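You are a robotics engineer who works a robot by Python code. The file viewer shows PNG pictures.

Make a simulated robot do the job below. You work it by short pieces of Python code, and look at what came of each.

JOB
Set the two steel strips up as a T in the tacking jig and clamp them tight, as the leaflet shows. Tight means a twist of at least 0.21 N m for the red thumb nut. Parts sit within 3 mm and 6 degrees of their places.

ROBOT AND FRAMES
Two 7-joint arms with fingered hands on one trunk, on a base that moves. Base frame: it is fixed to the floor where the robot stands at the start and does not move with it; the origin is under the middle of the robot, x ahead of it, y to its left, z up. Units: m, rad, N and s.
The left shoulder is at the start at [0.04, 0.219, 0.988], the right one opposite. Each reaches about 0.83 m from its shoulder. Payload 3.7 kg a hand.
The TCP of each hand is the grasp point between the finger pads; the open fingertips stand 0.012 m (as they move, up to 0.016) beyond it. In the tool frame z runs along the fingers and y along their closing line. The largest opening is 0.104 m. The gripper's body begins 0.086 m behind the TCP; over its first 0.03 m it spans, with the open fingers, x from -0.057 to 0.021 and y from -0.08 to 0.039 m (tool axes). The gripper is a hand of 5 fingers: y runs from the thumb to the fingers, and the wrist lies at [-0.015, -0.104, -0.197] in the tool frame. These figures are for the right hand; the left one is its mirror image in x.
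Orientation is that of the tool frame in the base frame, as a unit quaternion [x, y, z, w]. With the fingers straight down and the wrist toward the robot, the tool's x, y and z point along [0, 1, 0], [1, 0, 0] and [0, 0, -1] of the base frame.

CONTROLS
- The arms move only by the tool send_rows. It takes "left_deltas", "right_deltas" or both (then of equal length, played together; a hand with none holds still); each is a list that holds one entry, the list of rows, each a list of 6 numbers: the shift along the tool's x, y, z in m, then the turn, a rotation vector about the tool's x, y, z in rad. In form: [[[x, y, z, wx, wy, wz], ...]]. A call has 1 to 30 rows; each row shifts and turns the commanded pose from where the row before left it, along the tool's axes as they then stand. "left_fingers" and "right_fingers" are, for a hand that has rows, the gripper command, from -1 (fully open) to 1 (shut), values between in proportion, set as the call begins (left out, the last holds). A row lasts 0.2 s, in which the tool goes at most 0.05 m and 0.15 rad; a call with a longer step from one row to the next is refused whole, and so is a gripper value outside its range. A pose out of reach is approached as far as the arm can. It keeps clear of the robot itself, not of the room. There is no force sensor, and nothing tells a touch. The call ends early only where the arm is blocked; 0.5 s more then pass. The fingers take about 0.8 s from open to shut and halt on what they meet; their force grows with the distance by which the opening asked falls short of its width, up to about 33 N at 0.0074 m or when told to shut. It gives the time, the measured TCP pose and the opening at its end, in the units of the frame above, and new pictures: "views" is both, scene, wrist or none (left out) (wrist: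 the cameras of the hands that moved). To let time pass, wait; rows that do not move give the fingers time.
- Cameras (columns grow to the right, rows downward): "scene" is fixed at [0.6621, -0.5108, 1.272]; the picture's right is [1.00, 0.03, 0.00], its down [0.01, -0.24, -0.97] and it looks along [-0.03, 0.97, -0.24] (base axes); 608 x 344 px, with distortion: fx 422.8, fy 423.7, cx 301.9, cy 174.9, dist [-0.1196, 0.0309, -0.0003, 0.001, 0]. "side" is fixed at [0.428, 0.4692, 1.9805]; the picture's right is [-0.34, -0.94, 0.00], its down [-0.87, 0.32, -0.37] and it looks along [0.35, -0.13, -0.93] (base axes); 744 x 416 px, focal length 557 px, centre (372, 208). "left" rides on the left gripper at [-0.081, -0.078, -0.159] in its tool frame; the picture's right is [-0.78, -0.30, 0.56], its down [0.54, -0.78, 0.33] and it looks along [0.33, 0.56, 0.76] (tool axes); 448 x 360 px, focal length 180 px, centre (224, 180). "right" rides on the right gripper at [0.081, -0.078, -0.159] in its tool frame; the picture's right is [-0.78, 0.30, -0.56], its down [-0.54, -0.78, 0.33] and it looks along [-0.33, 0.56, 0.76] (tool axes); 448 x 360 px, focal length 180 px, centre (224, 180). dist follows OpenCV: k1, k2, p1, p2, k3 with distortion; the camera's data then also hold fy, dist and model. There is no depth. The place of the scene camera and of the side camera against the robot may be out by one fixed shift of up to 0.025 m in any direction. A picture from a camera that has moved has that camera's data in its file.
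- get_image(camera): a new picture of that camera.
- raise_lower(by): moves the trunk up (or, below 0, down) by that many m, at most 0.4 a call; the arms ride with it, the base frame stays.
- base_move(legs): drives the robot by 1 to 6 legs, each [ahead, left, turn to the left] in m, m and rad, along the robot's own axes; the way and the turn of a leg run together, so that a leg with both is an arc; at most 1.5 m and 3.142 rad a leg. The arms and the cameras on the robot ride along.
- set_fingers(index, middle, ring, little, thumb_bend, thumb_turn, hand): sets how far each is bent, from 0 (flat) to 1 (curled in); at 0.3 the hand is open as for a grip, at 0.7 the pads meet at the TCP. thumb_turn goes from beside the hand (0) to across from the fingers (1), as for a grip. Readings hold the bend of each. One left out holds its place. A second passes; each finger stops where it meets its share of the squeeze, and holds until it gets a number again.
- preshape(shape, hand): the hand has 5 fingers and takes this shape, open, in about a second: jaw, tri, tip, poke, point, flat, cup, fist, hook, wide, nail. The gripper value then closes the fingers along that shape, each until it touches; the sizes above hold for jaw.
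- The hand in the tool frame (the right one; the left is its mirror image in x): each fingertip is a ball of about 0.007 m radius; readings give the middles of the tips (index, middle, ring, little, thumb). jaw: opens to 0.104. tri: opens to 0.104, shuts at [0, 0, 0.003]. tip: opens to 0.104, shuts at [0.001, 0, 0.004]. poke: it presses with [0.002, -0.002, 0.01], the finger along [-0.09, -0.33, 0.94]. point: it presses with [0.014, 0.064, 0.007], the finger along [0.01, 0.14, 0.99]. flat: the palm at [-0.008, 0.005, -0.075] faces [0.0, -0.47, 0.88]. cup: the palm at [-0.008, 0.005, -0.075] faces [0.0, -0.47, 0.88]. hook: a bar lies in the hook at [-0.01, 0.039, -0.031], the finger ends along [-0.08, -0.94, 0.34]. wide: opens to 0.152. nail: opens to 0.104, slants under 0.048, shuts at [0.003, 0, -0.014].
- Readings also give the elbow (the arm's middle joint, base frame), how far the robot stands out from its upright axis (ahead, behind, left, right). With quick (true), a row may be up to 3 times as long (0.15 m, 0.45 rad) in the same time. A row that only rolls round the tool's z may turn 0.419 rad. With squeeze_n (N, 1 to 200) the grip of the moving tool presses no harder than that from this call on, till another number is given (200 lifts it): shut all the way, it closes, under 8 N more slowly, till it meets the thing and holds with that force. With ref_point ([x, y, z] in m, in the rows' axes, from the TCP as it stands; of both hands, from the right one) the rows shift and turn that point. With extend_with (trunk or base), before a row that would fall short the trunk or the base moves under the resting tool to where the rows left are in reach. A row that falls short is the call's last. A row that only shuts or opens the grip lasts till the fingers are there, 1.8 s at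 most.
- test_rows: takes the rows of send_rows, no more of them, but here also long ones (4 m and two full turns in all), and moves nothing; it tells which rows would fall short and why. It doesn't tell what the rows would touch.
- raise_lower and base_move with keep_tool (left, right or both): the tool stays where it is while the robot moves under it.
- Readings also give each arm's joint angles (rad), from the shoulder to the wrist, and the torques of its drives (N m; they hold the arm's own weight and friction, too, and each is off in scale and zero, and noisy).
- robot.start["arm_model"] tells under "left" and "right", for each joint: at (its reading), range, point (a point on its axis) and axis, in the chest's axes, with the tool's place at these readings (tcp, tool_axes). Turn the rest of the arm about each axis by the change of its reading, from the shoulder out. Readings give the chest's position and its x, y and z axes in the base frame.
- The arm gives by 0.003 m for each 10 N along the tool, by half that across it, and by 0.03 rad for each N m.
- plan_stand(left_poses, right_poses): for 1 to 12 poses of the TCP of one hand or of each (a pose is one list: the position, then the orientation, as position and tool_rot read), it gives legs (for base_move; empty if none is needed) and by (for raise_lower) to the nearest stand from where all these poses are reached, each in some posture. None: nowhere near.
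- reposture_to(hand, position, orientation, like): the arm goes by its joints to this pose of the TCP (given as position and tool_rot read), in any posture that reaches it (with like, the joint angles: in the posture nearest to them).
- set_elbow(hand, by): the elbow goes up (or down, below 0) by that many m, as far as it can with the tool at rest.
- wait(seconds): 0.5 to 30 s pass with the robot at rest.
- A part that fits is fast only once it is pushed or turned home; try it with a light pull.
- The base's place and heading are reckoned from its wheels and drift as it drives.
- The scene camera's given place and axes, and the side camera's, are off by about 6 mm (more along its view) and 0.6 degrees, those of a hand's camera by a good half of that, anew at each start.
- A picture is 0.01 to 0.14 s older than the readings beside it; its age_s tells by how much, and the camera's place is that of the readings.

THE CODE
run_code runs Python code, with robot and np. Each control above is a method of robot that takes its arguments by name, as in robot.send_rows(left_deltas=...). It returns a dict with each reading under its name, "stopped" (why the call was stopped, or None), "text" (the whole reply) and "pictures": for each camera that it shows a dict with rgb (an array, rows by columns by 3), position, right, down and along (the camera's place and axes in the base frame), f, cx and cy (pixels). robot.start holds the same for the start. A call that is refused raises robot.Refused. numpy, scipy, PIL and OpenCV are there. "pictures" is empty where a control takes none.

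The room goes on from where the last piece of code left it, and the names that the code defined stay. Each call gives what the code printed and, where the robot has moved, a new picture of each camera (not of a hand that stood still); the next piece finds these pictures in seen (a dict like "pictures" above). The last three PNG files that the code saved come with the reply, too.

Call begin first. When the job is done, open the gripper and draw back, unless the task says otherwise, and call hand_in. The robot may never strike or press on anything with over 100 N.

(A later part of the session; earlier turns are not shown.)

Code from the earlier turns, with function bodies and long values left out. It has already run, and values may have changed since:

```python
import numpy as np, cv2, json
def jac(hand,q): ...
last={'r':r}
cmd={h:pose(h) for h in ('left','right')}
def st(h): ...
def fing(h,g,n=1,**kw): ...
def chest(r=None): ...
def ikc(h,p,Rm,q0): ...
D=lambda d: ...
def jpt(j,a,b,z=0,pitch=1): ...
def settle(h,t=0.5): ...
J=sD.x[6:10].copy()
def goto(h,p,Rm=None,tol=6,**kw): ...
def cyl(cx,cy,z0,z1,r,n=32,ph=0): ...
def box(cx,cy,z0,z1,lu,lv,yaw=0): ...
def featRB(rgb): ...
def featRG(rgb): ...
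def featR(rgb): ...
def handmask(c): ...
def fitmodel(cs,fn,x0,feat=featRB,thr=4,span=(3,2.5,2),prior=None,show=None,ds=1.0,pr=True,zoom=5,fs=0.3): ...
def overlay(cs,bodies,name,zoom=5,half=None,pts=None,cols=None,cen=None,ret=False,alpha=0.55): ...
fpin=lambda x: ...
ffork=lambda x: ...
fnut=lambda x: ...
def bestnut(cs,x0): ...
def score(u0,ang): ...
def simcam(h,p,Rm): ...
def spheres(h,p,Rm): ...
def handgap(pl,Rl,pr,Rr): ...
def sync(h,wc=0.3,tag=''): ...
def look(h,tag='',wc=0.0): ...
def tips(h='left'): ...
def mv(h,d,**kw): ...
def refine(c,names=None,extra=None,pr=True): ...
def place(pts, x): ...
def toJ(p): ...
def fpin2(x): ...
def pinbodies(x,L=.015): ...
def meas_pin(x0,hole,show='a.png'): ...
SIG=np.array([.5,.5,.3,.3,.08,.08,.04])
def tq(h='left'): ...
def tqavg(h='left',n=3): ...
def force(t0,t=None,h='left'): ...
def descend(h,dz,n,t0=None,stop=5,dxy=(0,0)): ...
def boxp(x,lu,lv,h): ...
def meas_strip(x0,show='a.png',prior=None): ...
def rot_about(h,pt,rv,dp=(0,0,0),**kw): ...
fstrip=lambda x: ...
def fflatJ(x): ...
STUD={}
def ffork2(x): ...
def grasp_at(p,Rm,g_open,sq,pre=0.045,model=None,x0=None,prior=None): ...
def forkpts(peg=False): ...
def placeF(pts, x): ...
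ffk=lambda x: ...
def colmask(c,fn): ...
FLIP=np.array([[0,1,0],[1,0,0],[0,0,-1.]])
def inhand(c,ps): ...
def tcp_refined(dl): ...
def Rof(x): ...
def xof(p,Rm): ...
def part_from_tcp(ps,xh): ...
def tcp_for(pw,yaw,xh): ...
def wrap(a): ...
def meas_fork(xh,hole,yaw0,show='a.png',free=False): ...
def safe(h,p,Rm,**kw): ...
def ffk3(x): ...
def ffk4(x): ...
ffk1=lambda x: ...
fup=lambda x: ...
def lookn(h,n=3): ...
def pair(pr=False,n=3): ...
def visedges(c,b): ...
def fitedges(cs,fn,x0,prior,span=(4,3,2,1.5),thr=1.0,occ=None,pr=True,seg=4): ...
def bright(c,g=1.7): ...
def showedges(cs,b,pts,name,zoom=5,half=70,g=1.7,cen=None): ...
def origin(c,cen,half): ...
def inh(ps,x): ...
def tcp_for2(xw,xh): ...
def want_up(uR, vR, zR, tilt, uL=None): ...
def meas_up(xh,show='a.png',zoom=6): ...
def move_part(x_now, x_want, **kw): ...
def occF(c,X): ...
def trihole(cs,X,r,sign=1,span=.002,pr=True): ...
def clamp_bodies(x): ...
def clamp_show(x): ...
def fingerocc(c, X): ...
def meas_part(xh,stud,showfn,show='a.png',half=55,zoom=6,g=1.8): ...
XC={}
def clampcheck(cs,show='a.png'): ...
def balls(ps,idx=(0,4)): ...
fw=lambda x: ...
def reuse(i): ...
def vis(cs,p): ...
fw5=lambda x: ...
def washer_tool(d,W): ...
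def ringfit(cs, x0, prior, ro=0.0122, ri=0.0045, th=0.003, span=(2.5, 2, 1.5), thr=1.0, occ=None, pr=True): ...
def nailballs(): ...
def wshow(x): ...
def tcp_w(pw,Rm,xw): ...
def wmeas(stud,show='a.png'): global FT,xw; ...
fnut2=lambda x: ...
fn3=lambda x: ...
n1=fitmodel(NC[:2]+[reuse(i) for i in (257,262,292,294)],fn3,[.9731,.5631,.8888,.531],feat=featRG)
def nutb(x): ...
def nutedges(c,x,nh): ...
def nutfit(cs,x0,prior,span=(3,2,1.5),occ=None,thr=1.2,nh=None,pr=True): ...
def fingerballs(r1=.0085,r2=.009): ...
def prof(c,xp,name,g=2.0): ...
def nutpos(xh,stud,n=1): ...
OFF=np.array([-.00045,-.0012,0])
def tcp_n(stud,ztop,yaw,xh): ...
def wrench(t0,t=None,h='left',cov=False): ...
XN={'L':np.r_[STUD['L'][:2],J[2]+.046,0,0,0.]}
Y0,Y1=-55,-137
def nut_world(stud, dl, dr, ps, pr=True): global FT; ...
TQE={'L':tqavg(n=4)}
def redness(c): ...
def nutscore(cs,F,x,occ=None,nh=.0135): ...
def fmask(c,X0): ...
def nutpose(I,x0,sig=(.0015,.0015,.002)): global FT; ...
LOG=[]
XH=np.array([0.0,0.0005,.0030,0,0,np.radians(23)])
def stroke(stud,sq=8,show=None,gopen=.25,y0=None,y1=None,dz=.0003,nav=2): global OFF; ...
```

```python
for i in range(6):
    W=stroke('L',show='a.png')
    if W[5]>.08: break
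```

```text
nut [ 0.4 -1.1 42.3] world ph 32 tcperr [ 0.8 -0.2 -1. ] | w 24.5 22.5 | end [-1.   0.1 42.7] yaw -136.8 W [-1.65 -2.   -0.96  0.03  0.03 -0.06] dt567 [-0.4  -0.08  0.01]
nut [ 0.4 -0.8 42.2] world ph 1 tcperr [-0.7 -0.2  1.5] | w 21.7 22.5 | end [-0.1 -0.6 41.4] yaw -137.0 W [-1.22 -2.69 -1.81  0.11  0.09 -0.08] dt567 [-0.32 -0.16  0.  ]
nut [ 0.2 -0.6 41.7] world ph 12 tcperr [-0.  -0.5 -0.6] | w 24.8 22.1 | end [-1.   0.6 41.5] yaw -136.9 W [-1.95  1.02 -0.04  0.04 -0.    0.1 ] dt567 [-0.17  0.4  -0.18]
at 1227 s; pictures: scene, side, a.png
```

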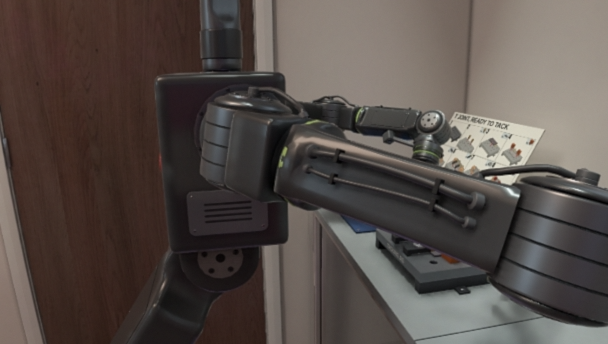

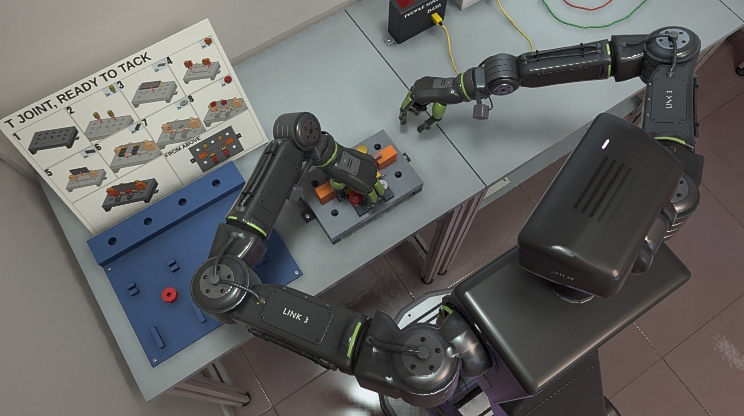

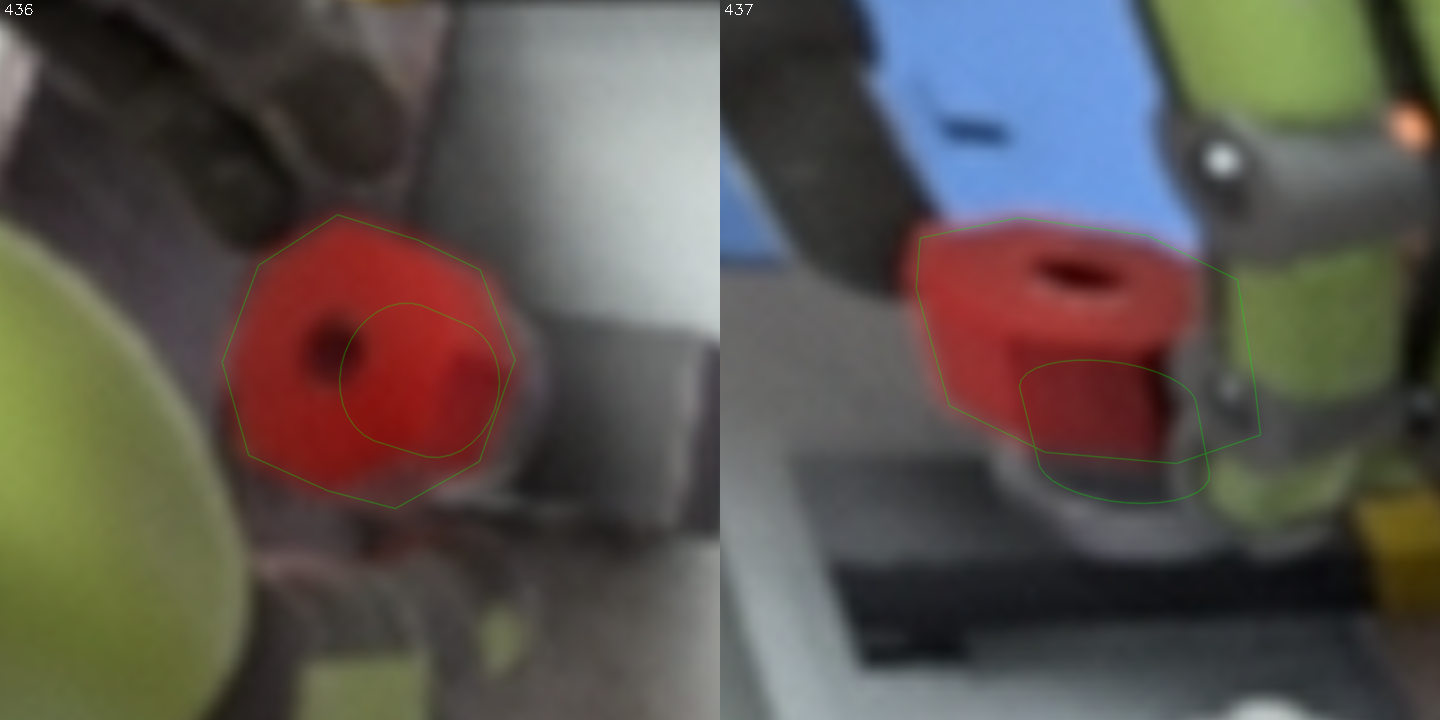

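```python
for i in range(2):
    W=stroke('L',show='a.png',dz=.0002,nav=3)
    if W[5]>.13: break
```

```text
nut [ 0.1 -0.7 41.8] world ph 34 tcperr [0.1 0.4 1.2] | w 22.1 18.2 | end [ 1.5 -2.5 42.1] yaw -136.6 W [ 3.16 -3.76  0.37 -0.04 -0.08  0.26] dt567 [ 0.08 -1.3   0.01]
at 1241 s; pictures: scene, side, a.png
```

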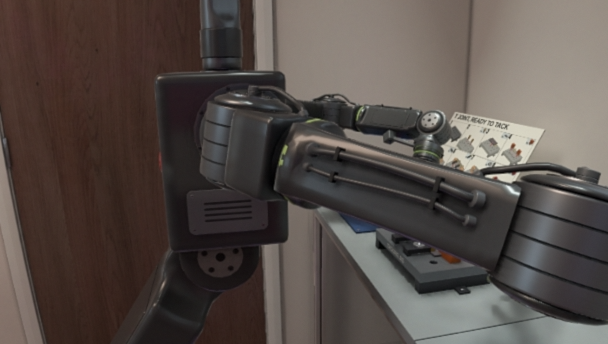

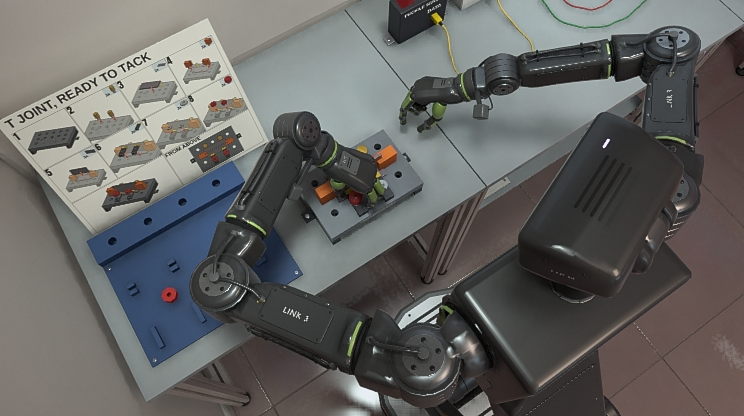

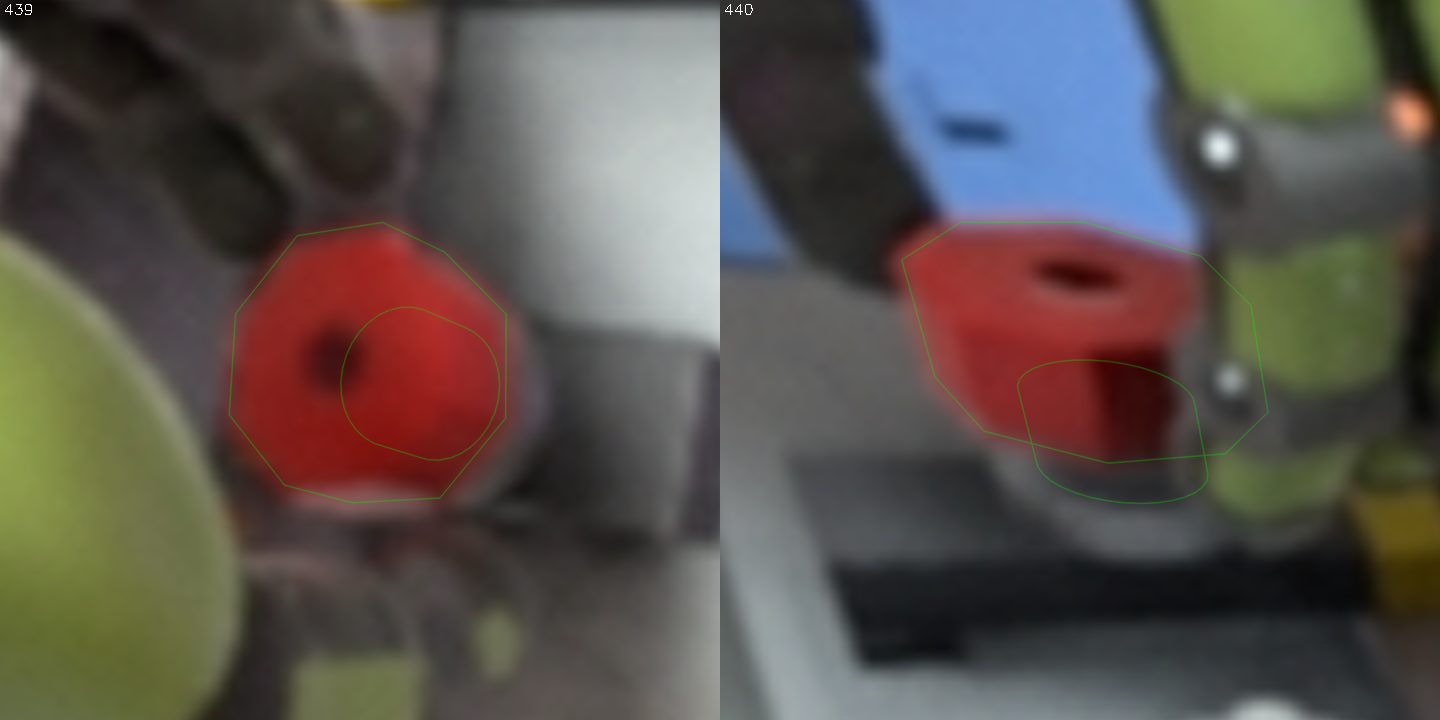

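```python
def look_nut(stud,y0=-55,show='a.png',gopen=.25):
    global OFF
    z=XN[stud][2]-J[2]
    goto('left',tcp_n(stud,z,y0,XH),D(y0),step=.003,quiet=True,left_fingers=gopen)
    dl,dr,ps=pair(n=3)
    xi,o=nutpose([inhand(dl,ps),inhand(dr,ps)],inh(ps,np.r_[XN[stud][:3],0,0,0]));xw_=part_from_tcp(ps,xi)
    err=ps[0]-(np.r_[STUD[stud][:2],XN[stud][2]]-(D(y0)@FLIP)@XH[:3]);OFF=OFF-err*np.array([.6,.6,.8])
    ph=np.degrees(xw_[5])%45
    print('nut %s world ph %.1f tcperr %s'%(np.round((toJ(xw_[:3])-toJ(STUD[stud])*[1,1,0])*1000,1),ph,np.round(err*1000,1)),o)
    if show: overlay([bright(dl,1.6),bright(dr,1.6)],nutb(xw_)+clamp_show(XC[stud]),show,zoom=7,half=52,alpha=.3)
    return ph,dl,dr
XN['L'][2]=J[2]+.0416
ph,dl,dr=look_nut('L')
q0=np.array(last['r']['left_joint angles'])
for yaw in (-55,-75,-95,-115,-135):
    q,e=ikc('left',tcp_n('L',.0416,yaw,XH),D(yaw),q0);cp,cR=chest();Jm=jac('left',q)
    A=np.vstack([cR@Jm[:3],cR@Jm[3:]]).T;M=np.vstack([A/SIG[:,None],np.diag([1/10,1/10,1/30,1/.25,1/.25,1/2])])
    print(yaw,np.round(np.sqrt(np.diag(np.linalg.inv(M.T@M))),2),'dtau per Mz',np.round(A[:,5],2))
T=[]
for i in range(8): settle('left');T.append(tq())
print('noise',np.round(np.std(T,0),3))
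```

```text
nut [ 0.2 -0.9 41.6] world ph 30.0 tcperr [-0.1 -0.4 -0.7] [(np.float64(7.81), 40), (np.float64(7.81), 40), (np.float64(7.81), 40), (np.float64(7.81), 40)]
-55 [0.92 1.03 0.92 0.2  0.18 0.11] dtau per Mz [-0.    0.88  0.27 -0.96 -0.11 -0.15  0.8 ]
-75 [0.94 0.96 0.84 0.19 0.19 0.12] dtau per Mz [-0.    0.88  0.28 -0.96 -0.12  0.17  0.8 ]
-95 [0.96 0.9  0.79 0.19 0.19 0.12] dtau per Mz [-0.    0.9   0.28 -0.96 -0.11  0.4   0.8 ]
-115 [0.98 0.85 0.75 0.18 0.2  0.12] dtau per Mz [-0.    0.94  0.25 -0.97 -0.07  0.54  0.8 ]
-135 [0.98 0.83 0.73 0.17 0.2  0.12] dtau per Mz [-0.    0.97  0.18 -0.98 -0.    0.6   0.8 ]
noise [0.102 0.102 0.09  0.091 0.015 0.017 0.015]
at 1249 s; pictures: scene, left, side, a.png
```

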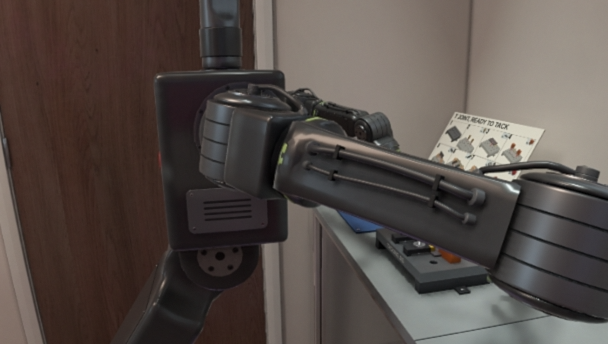

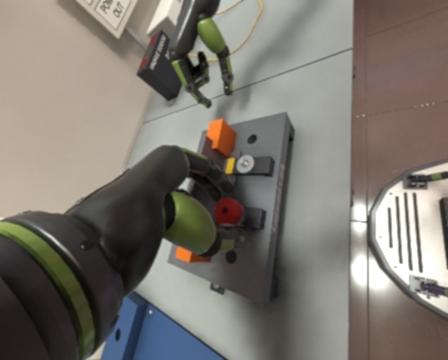

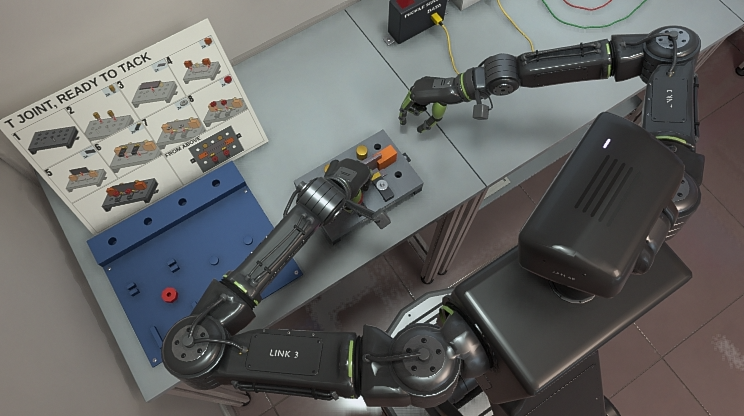

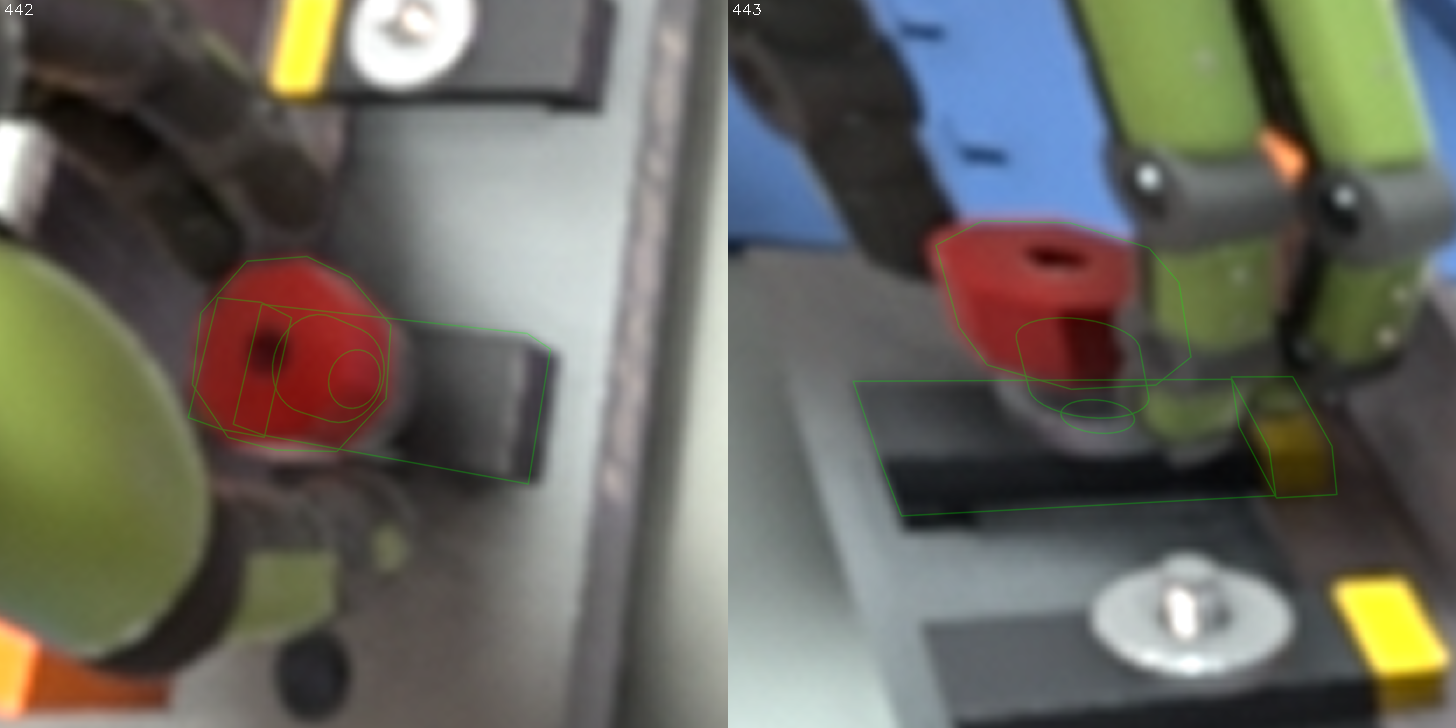

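```python
def tighten(stud,yg,sq=25,target=.42,nmax=10,dy=3.0):
    z=XN[stud][2]-J[2]
    goto('left',tcp_n(stud,z,yg+3,XH),D(yg+3),step=.003,quiet=True,left_fingers=.25)
    goto('left',tcp_n(stud,z,yg,XH),D(yg),step=.003,quiet=True)
    tb=tqavg(n=5);e,x,ps,dl,ym0=nutpos(XH,stud,2);print('open',np.round(e,1),'yaw %.2f'%ym0)
    fing('left',1,squeeze_n=sq);t=tqavg(n=3);e,x,ps,dl,ym=nutpos(XH,stud,2);tips()
    print('shut',np.round(e,1),'yaw give %.2f'%(ym-ym0),'W',np.round(wrench(tb,t),2))
    y=yg;ims=[]
    for i in range(nmax):
        y-=dy;goto('left',tcp_n(stud,z,y,XH),D(y),step=.003,astep=.03,quiet=True,tol=9)
        t=tqavg(n=3);e,x,ps,dl,ym=nutpos(XH,stud,2);W=wrench(tb,t)
        xi,o=nutpose([inhand(dl,ps)],inh(ps,np.r_[XN[stud][:3],0,0,0]),sig=(.0015,.0015,.0005))
        print('%.0f'%y,np.round(e,1),'give %.2f'%(ym-ym0-(y-yg)),'W',np.round(W,2),'dt567',np.round((t-tb)[4:],2),'w %.1f'%(last['r']['left_grip_width']*1000),'ph %.0f'%np.degrees(xi[5]))
        if W[5]>target: break
    return y,t,tb
y,t,tb=tighten('L',-81.5,nmax=6)
dl,dr,ps=pair();overlay([bright(dl,1.6),bright(dr,1.6)],clamp_show(XC['L']),'a.png',zoom=7,half=52,alpha=.3)
```

```text
open [ 0.  -0.2 41.4] yaw -81.63
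 tips i,m,t [[-9.2, 16.5, 3.2], [9.4, 17.2, 3.9], [-1.0, -17.8, 3.7]] w 0.0169 bend [0.63, 0.63, 1.0, 1.0, 0.62, 1.0]
shut [-0.6  0.3 41.2] yaw give 0.03 W [-1.81  1.88 -1.48 -0.07 -0.01  0.04]
-84 [-0.6  0.4 41. ] give 0.27 W [ 0.23 -0.35 -0.11  0.02  0.13 -0.03] dt567 [-0.11  0.03 -0.05] w 16.9 ph 29
-88 [-0.8  0.5 40.9] give 0.42 W [ 0.14 -1.03 -1.2   0.02  0.1   0.08] dt567 [-0.1  -0.04 -0.13] w 17.1 ph 30
-90 [-1.   0.5 40.9] give 0.53 W [-2.93  1.28 -1.18 -0.04 -0.04  0.24] dt567 [-0.28  0.54 -0.25] w 17.2 ph 29
-94 [-1.4  0.8 41.1] give 0.59 W [-2.87 -0.48 -3.37 -0.03 -0.01  0.31] dt567 [-0.3   0.41 -0.32] w 17.0 ph 30
-96 [-1.4  0.9 40.9] give 0.41 W [-2.48 -0.82 -3.71 -0.02 -0.05  0.37] dt567 [-0.2   0.26 -0.33] w 17.0 ph 29
-100 [-1.5  1.1 41.6] give 0.69 W [-4.19 -0.25 -3.97 -0.07 -0.05  0.39] dt567 [-0.4   0.54 -0.39] w 17.0 ph 30
at 1274 s; pictures: scene, left, side, a.png
```

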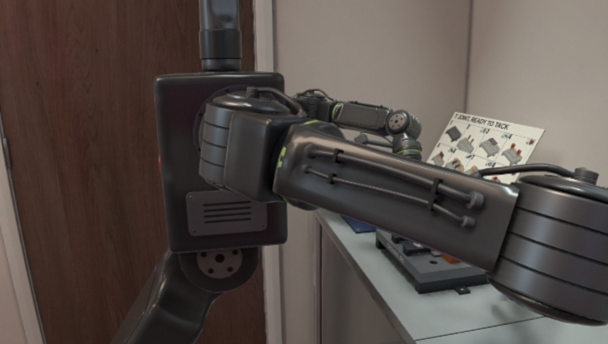

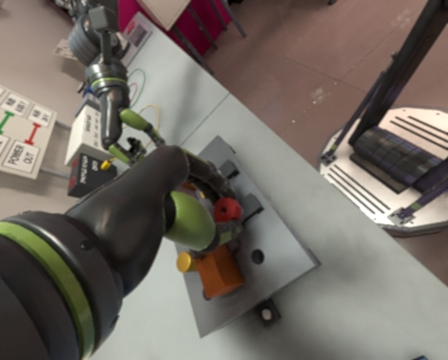

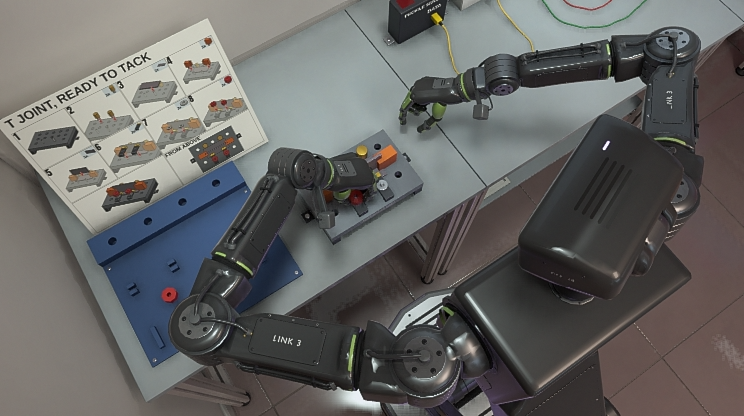

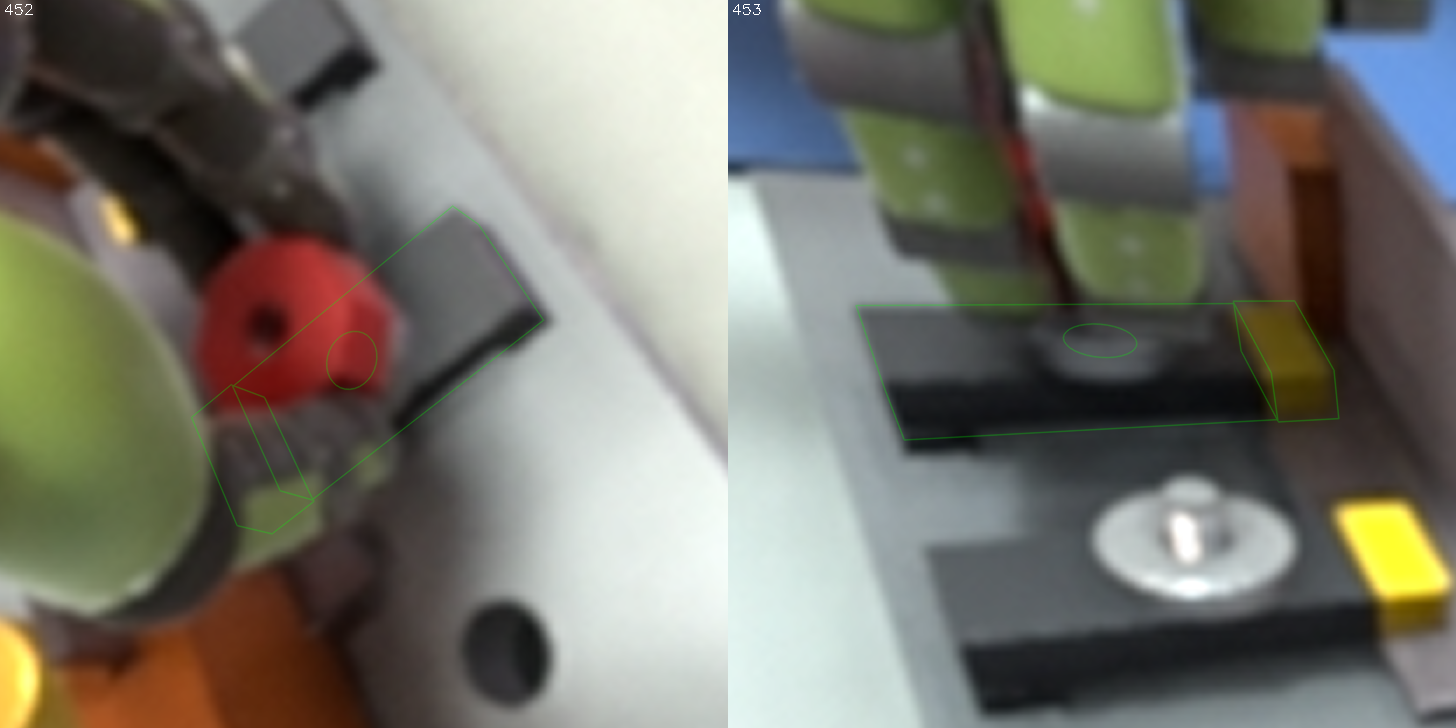

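```python
def more(stud,y,tb,dy=5):
    y-=dy;goto('left',tcp_n(stud,XN[stud][2]-J[2],y,XH),D(y),step=.003,astep=.03,quiet=True,tol=9)
    t=tqavg(n=6);e,x,ps,dl,ym=nutpos(XH,stud,3);print('held',np.round(e,1),'W',np.round(wrench(tb,t),2))
    fing('left',.25,n=4);t2=tqavg(n=6);e,x,ps,dl,ym2=nutpos(XH,stud,3)
    print('drop on release W',np.round(wrench(t2,t),2),'dt',np.round(t-t2,2),'spring-back deg %.2f'%(ym-ym2))
more('L',y,tb)
ph,dl,dr=look_nut('L')
```

```text
held [-1.3  1.2 40.9] W [-3.88 -0.86 -2.79 -0.01 -0.1   0.44]
drop on release W [-4.37  0.25 -0.69 -0.02  0.02  0.3 ] dt [ 1.28  0.01  1.16 -1.06 -0.67  0.55 -0.4 ] spring-back deg 0.48
nut [ 0.5 -0.6 41.4] world ph 19.3 tcperr [-0.4 -0.4  0.4] [(np.float64(8.99), 29), (np.float64(8.99), 29), (np.float64(8.99), 29), (np.float64(8.99), 29)]
at 1286 s; pictures: scene, left, side, a.png
```

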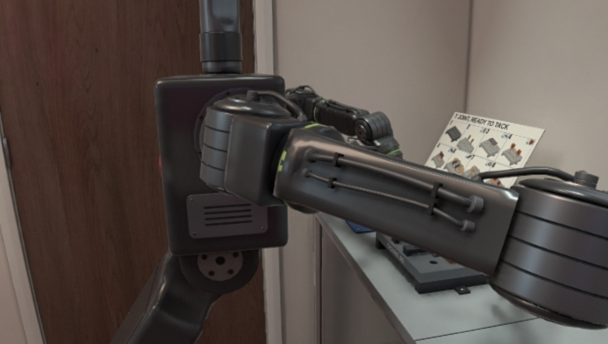

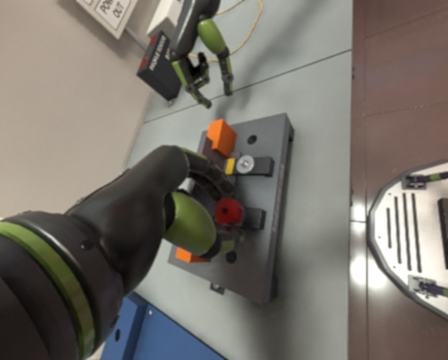

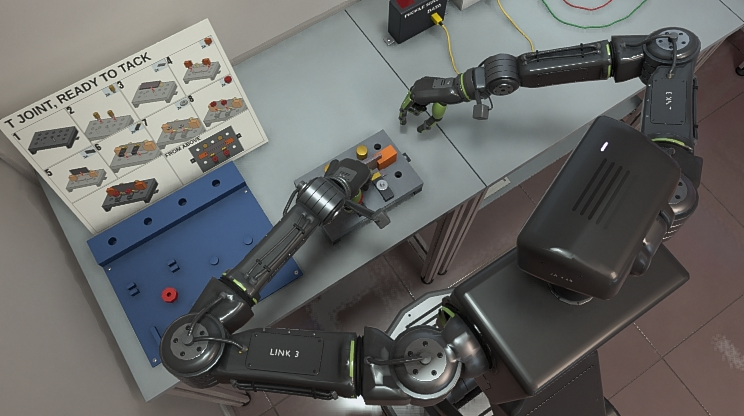

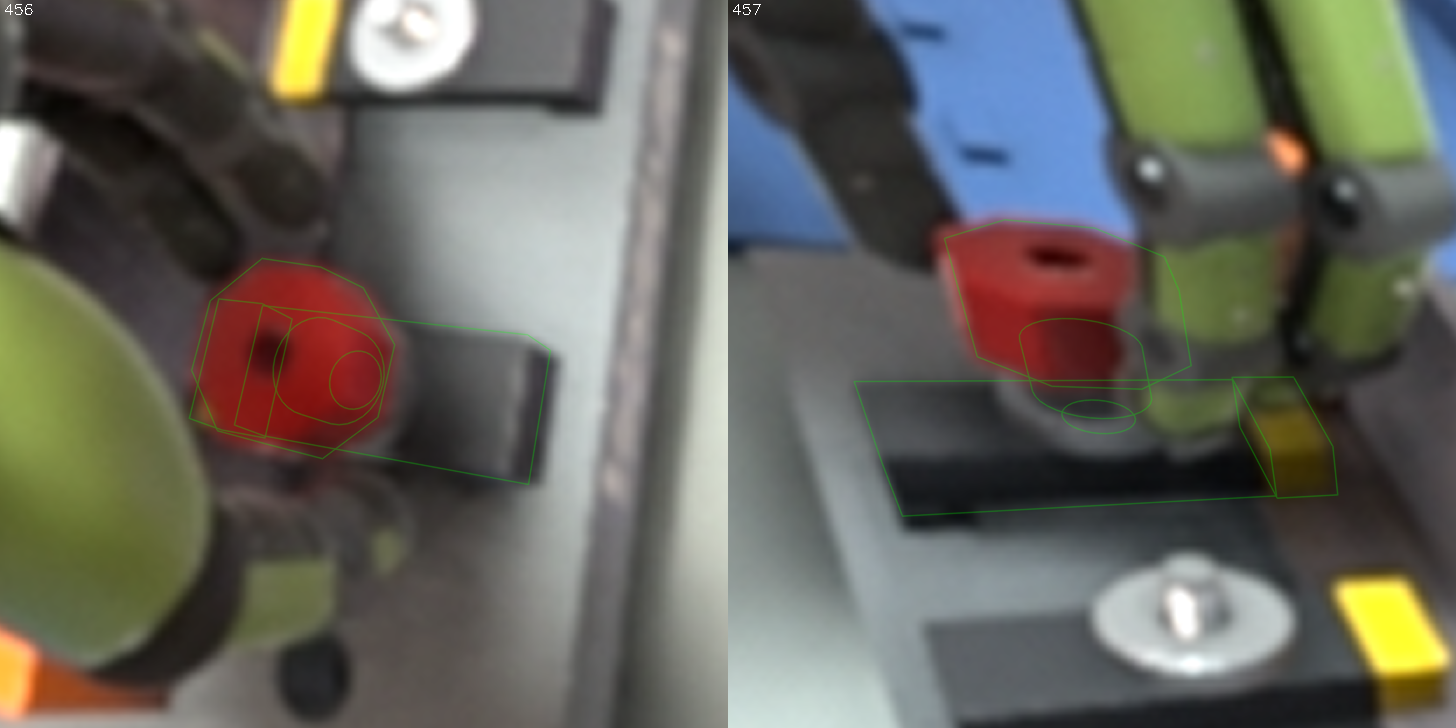

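```python
def tighten2(stud,yg,sq=30,target=.40,nmax=8,dy=4.0):
    z=XN[stud][2]-J[2];Y=[yg-dy*i for i in range(nmax+1)];B=[];YM=[]
    go=lambda y,**k:goto('left',tcp_n(stud,z,y,XH),D(y),step=.003,quiet=True,tol=9,**k)
    go(yg+3,left_fingers=.25)
    for y in Y:
        go(y,astep=.04);B.append(tqavg(n=3));YM.append(nutpos(XH,stud,1)[4]-y)
    B=np.array(B);Y=np.array(Y);Bf=np.stack([np.polyval(np.polyfit(Y,B[:,j],2),Y) for j in range(7)],1);y0=np.mean(YM)
    go(yg+3);go(yg,astep=.04)
    fing('left',1,squeeze_n=sq);tips()
    for i,y in enumerate(Y):
        if i: go(y,astep=.03)
        t=tqavg(n=3);e,x,ps,dl,ym=nutpos(XH,stud,2);W=wrench(Bf[i],t)
        xi,o=nutpose([inhand(dl,ps)],inh(ps,np.r_[XN[stud][:3],0,0,0]),sig=(.0015,.0015,.0005))
        print('%.0f'%y,np.round(e,1),'give %.2f'%(ym-y-y0),'W',np.round(W,2),'dt567',np.round((t-Bf[i])[4:],2),'w %.1f'%(last['r']['left_grip_width']*1000),'ph %.0f'%np.degrees(xi[5]))
        if W[5]>target: break
    t=tqavg(n=6);ym=nutpos(XH,stud,3)[4]
    fing('left',.25,n=4);t2=tqavg(n=6);ym2=nutpos(XH,stud,3)[4]
    print('drop on release W',np.round(wrench(t2,t),2),'dt',np.round(t-t2,2),'spring-back deg %.2f'%(ym-ym2))
tighten2('L',-89)
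ph,dl,dr=look_nut('L')
```

```text
tips i,m,t [[-9.9, 16.1, 4.0], [10.2, 16.4, 2.4], [-0.1, -17.7, 4.0]] w 0.0191 bend [0.62, 0.63, 0.98, 0.99, 0.61, 1.0]
-89 [-0.3  1.3 39.7] give 0.04 W [-1.01 -0.56 -0.51  0.02 -0.12  0.13] dt567 [-0.08 -0.01 -0.07] w 16.5 ph 28
-93 [-0.4  0.7 39.8] give -0.08 W [-2.66  1.25 -5.01 -0.06  0.05 -0.01] dt567 [-0.04  0.9  -0.06] w 16.3 ph 30
-97 [-0.   0.9 40.4] give 0.64 W [-3.02  1.93 -3.43 -0.03  0.07  0.21] dt567 [-0.13  0.88 -0.27] w 13.4 ph 29
-101 [-4.5  0.8 40.5] give -0.32 W [-10.51   3.17  -4.36  -0.07   0.05  -0.  ] dt567 [-1.08  2.23 -0.35] w 16.3 ph 29
-105 [-3.5  0.9 39.8] give -0.19 W [-8.08  2.76 -2.38 -0.01  0.14 -0.03] dt567 [-0.92  1.82 -0.32] w 16.4 ph 24
-109 [-2.6  0.9 40.2] give 0.33 W [-8.27  4.19 -2.57 -0.03  0.12  0.02] dt567 [-0.76  2.03 -0.36] w 16.2 ph 43
-113 [-3.6  1.7 39.8] give 0.46 W [-7.85  4.28 -3.21 -0.05  0.14  0.18] dt567 [-0.64  1.9  -0.48] w 16.7 ph 44
-117 [-2.8  1.7 40.6] give 0.65 W [-8.85  4.05 -4.38 -0.13  0.04  0.37] dt567 [-0.65  1.81 -0.58] w 16.4 ph 41
-121 [-2.8  1.8 40.4] give 0.64 W [-7.27  4.92 -4.43 -0.08 -0.07  0.42] dt567 [-0.17  1.63 -0.54] w 16.4 ph 39
drop on release W [-6.55  4.84 -4.28 -0.05  0.09  0.33] dt [ 3.12 -1.57  3.35 -0.76 -0.19  1.67 -0.53] spring-back deg 0.59
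nut [ 0.4 -0.5 41.5] world ph 10.3 tcperr [ 0.3 -0.2  0.6] [(np.float64(8.56), 21), (np.float64(8.56), 21), (np.float64(8.56), 21), (np.float64(8.34), 33)]
at 1355 s; pictures: scene, side, a.png
```

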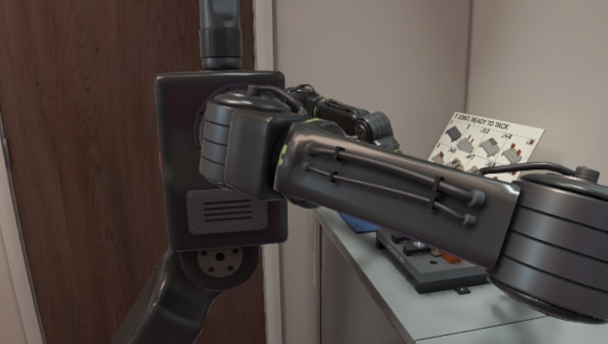

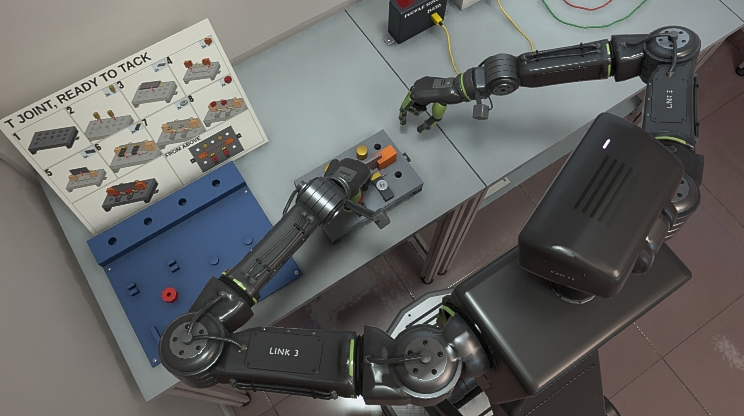

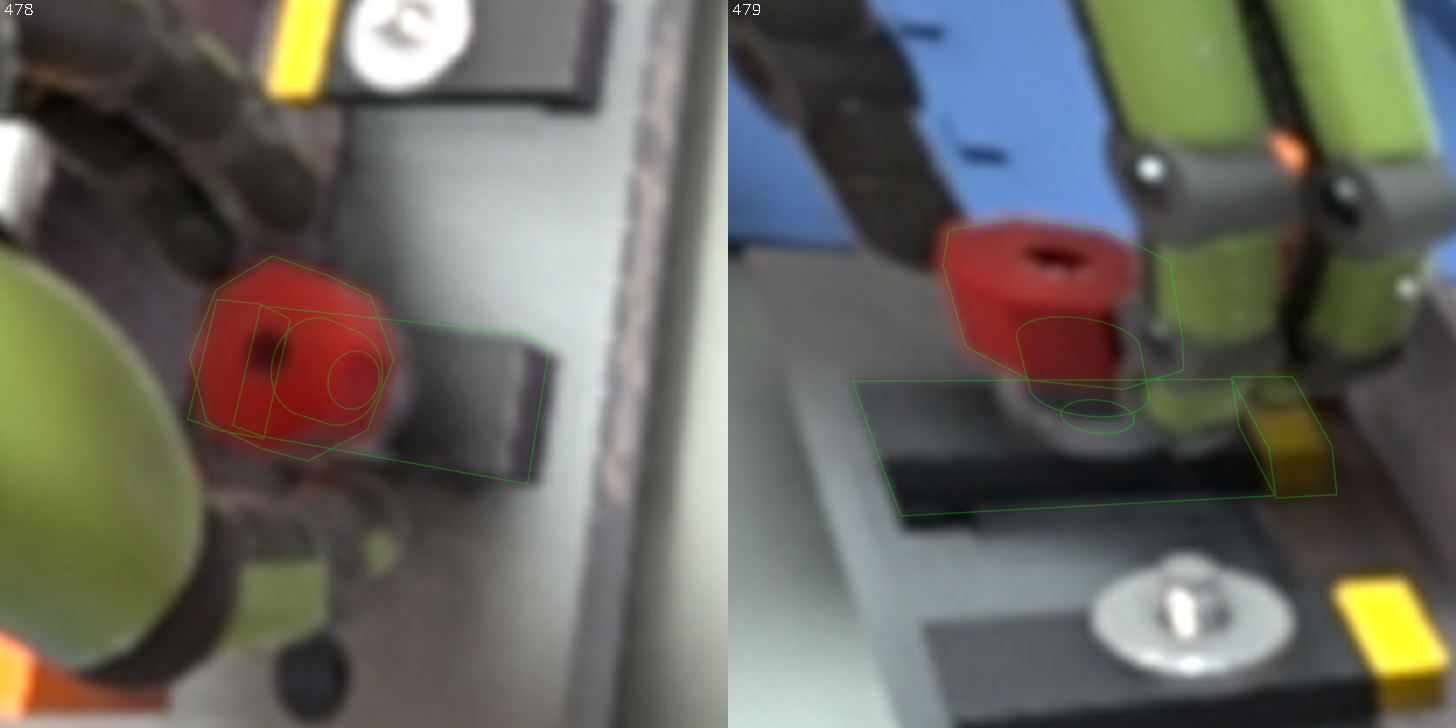

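```python
fing('left',.15,n=2)
mv('left',(0,0,.025),step=.005,quiet=True);mv('left',(0,0,.035),step=.012,quiet=True)
sync('left')
yw=np.degrees(n1[3])-22.5;Rg=D(yw);print(yw)
gp=np.r_[n1[:2],.885]-Rg@[0,-.0003,0]
safe('left',[.94,.30,1.0],D(-20),quiet=True,left_fingers=.1)
safe('left',gp+[0,0,.06],Rg,quiet=True);d=sync('left')
n1b=fitmodel([d],lambda x:fn3([x[0],x[1],.8887,x[2]]),[n1[0],n1[1],n1[3]],feat=featRG,show='b.png',zoom=8)
assert np.linalg.norm(n1b[:2]-n1[:2])<.003
d0,d1=grasp_at(gp,Rg,0.1,12,pre=.035)
overlay([bright(d0,1.6),bright(d1,1.6)],fn3(n1)+balls(d1['best'],(0,1,4)),'a.png',zoom=8,half=45,alpha=.3)
```

```text
8.249992564826357
[0.9745 0.563  0.5145] n 53 med px 0.23
grasp err [-0.1 -1.9  0.5]
left p [0.9729 0.5616 0.8843] err mm [-0.6  0.1 -1.2] deg [-0.05  0.01 -0.02] w 0.0218 elb [0.59 0.58 1.18] q [ 1.3   1.56 -1.62  1.68  1.26 -0.64  0.42]
 tips i,m,t [[-9.1, 14.4, 3.8], [8.8, 17.5, 4.0], [0.4, -20.0, 3.4]] w 0.0218 bend [0.64, 0.63, 1.0, 1.0, 0.59, 1.0]
at 1371 s; pictures: scene, left, side, b.png, a.png
```

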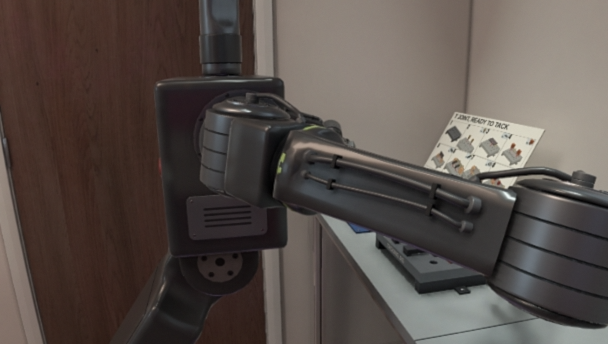

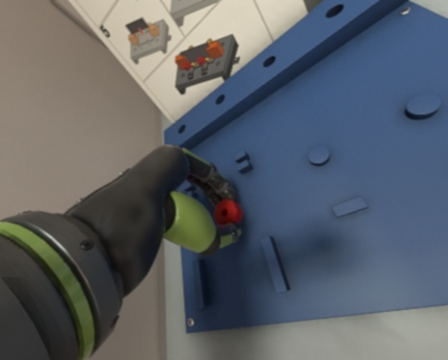

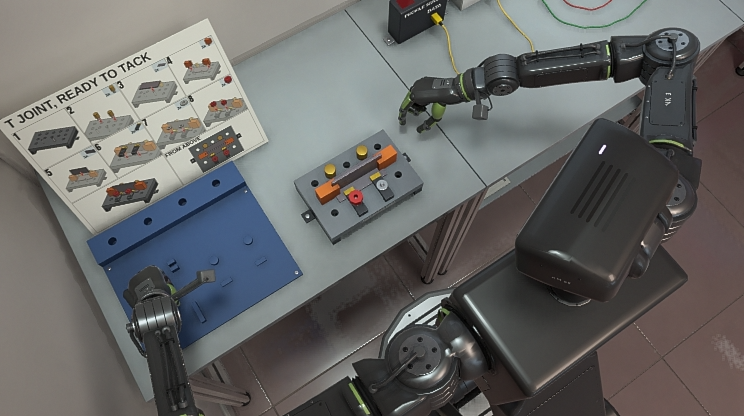

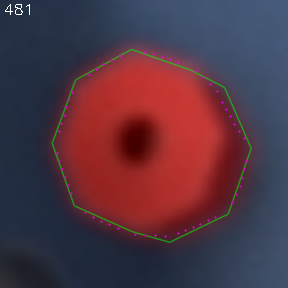

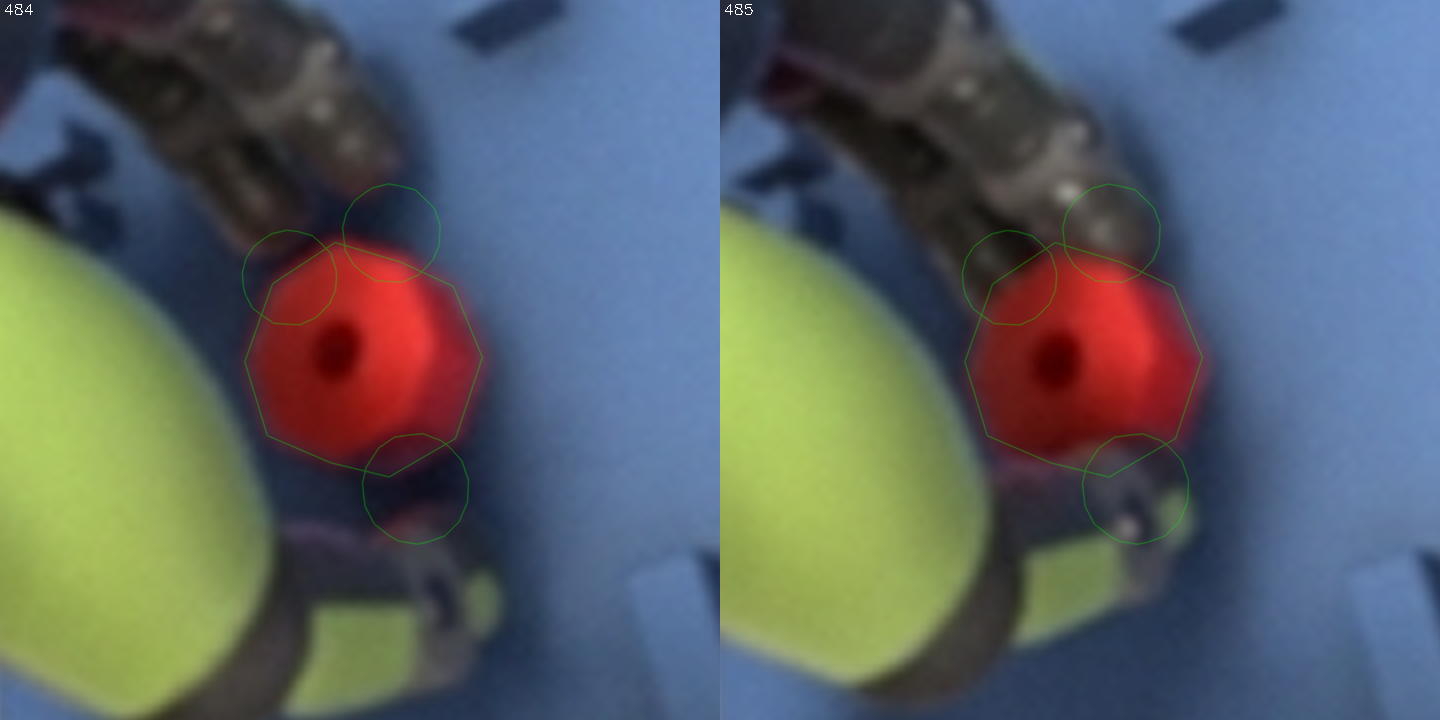

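```python
mv('left',(0,0,.02),step=.005,quiet=True);mv('left',(0,0,.04),step=.012,quiet=True);tips()
safe('left',[.94,.28,1.0],D(-10),step=.025,quiet=True)
safe('left',jpt(J,-.045,.0,.095),D(-10),step=.025,quiet=True)
safe('left',jpt(J,-.045,.0,.075),D(-10),step=.008,quiet=True)
P1=pair();tips()
safe('left',jpt(J,-.048,-.01,.072),D(-50),step=.008,quiet=True)
P2=pair()
safe('left',jpt(J,-.048,-.01,.072),D(-125),step=.008,quiet=True)
P3=pair();tips()
IH=[inhand(c,ps) for dl,dr,ps in (P1,P2,P3) for c in (dl,dr)];FT=fingerballs()
xh,pts=nutfit(IH,np.r_[-.0003,.0004,.0025,0,0,np.radians(21)],[.002,.002,.002,.06,.06,.15],occ=fingerocc)
overlay([bright(c,1.6) for c in IH],nutb(xh),'a.png',zoom=8,half=30,alpha=.4,cols=3,pts=pts)
print([round(handgap(tcp_n('R',.04,y,xh),D(y),*cmd['right']),3) for y in (-45,-55,-90,-137)])
```

```text
tips i,m,t [[-9.1, 14.4, 3.8], [8.8, 17.5, 4.0], [0.4, -20.0, 3.4]] w 0.0218 bend [0.64, 0.63, 1.0, 1.0, 0.59, 1.0]
 tips i,m,t [[-10.2, 12.6, 3.7], [9.1, 16.9, 4.0], [0.4, -20.0, 3.4]] w 0.0198 bend [0.65, 0.62, 1.0, 1.0, 0.6, 1.0]
 tips i,m,t [[-9.2, 13.7, 4.1], [9.1, 16.9, 4.0], [0.1, -18.9, 2.8]] w 0.0198 bend [0.65, 0.62, 1.0, 1.0, 0.6, 1.0]
nut [-0.2  2.1  1.6] [-0.8  1.2 27.6] [] n 132 med 0.28
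[np.float64(0.092), np.float64(0.09), np.float64(0.081), np.float64(0.074)]
at 1386 s; pictures: scene, left, side, a.png
```

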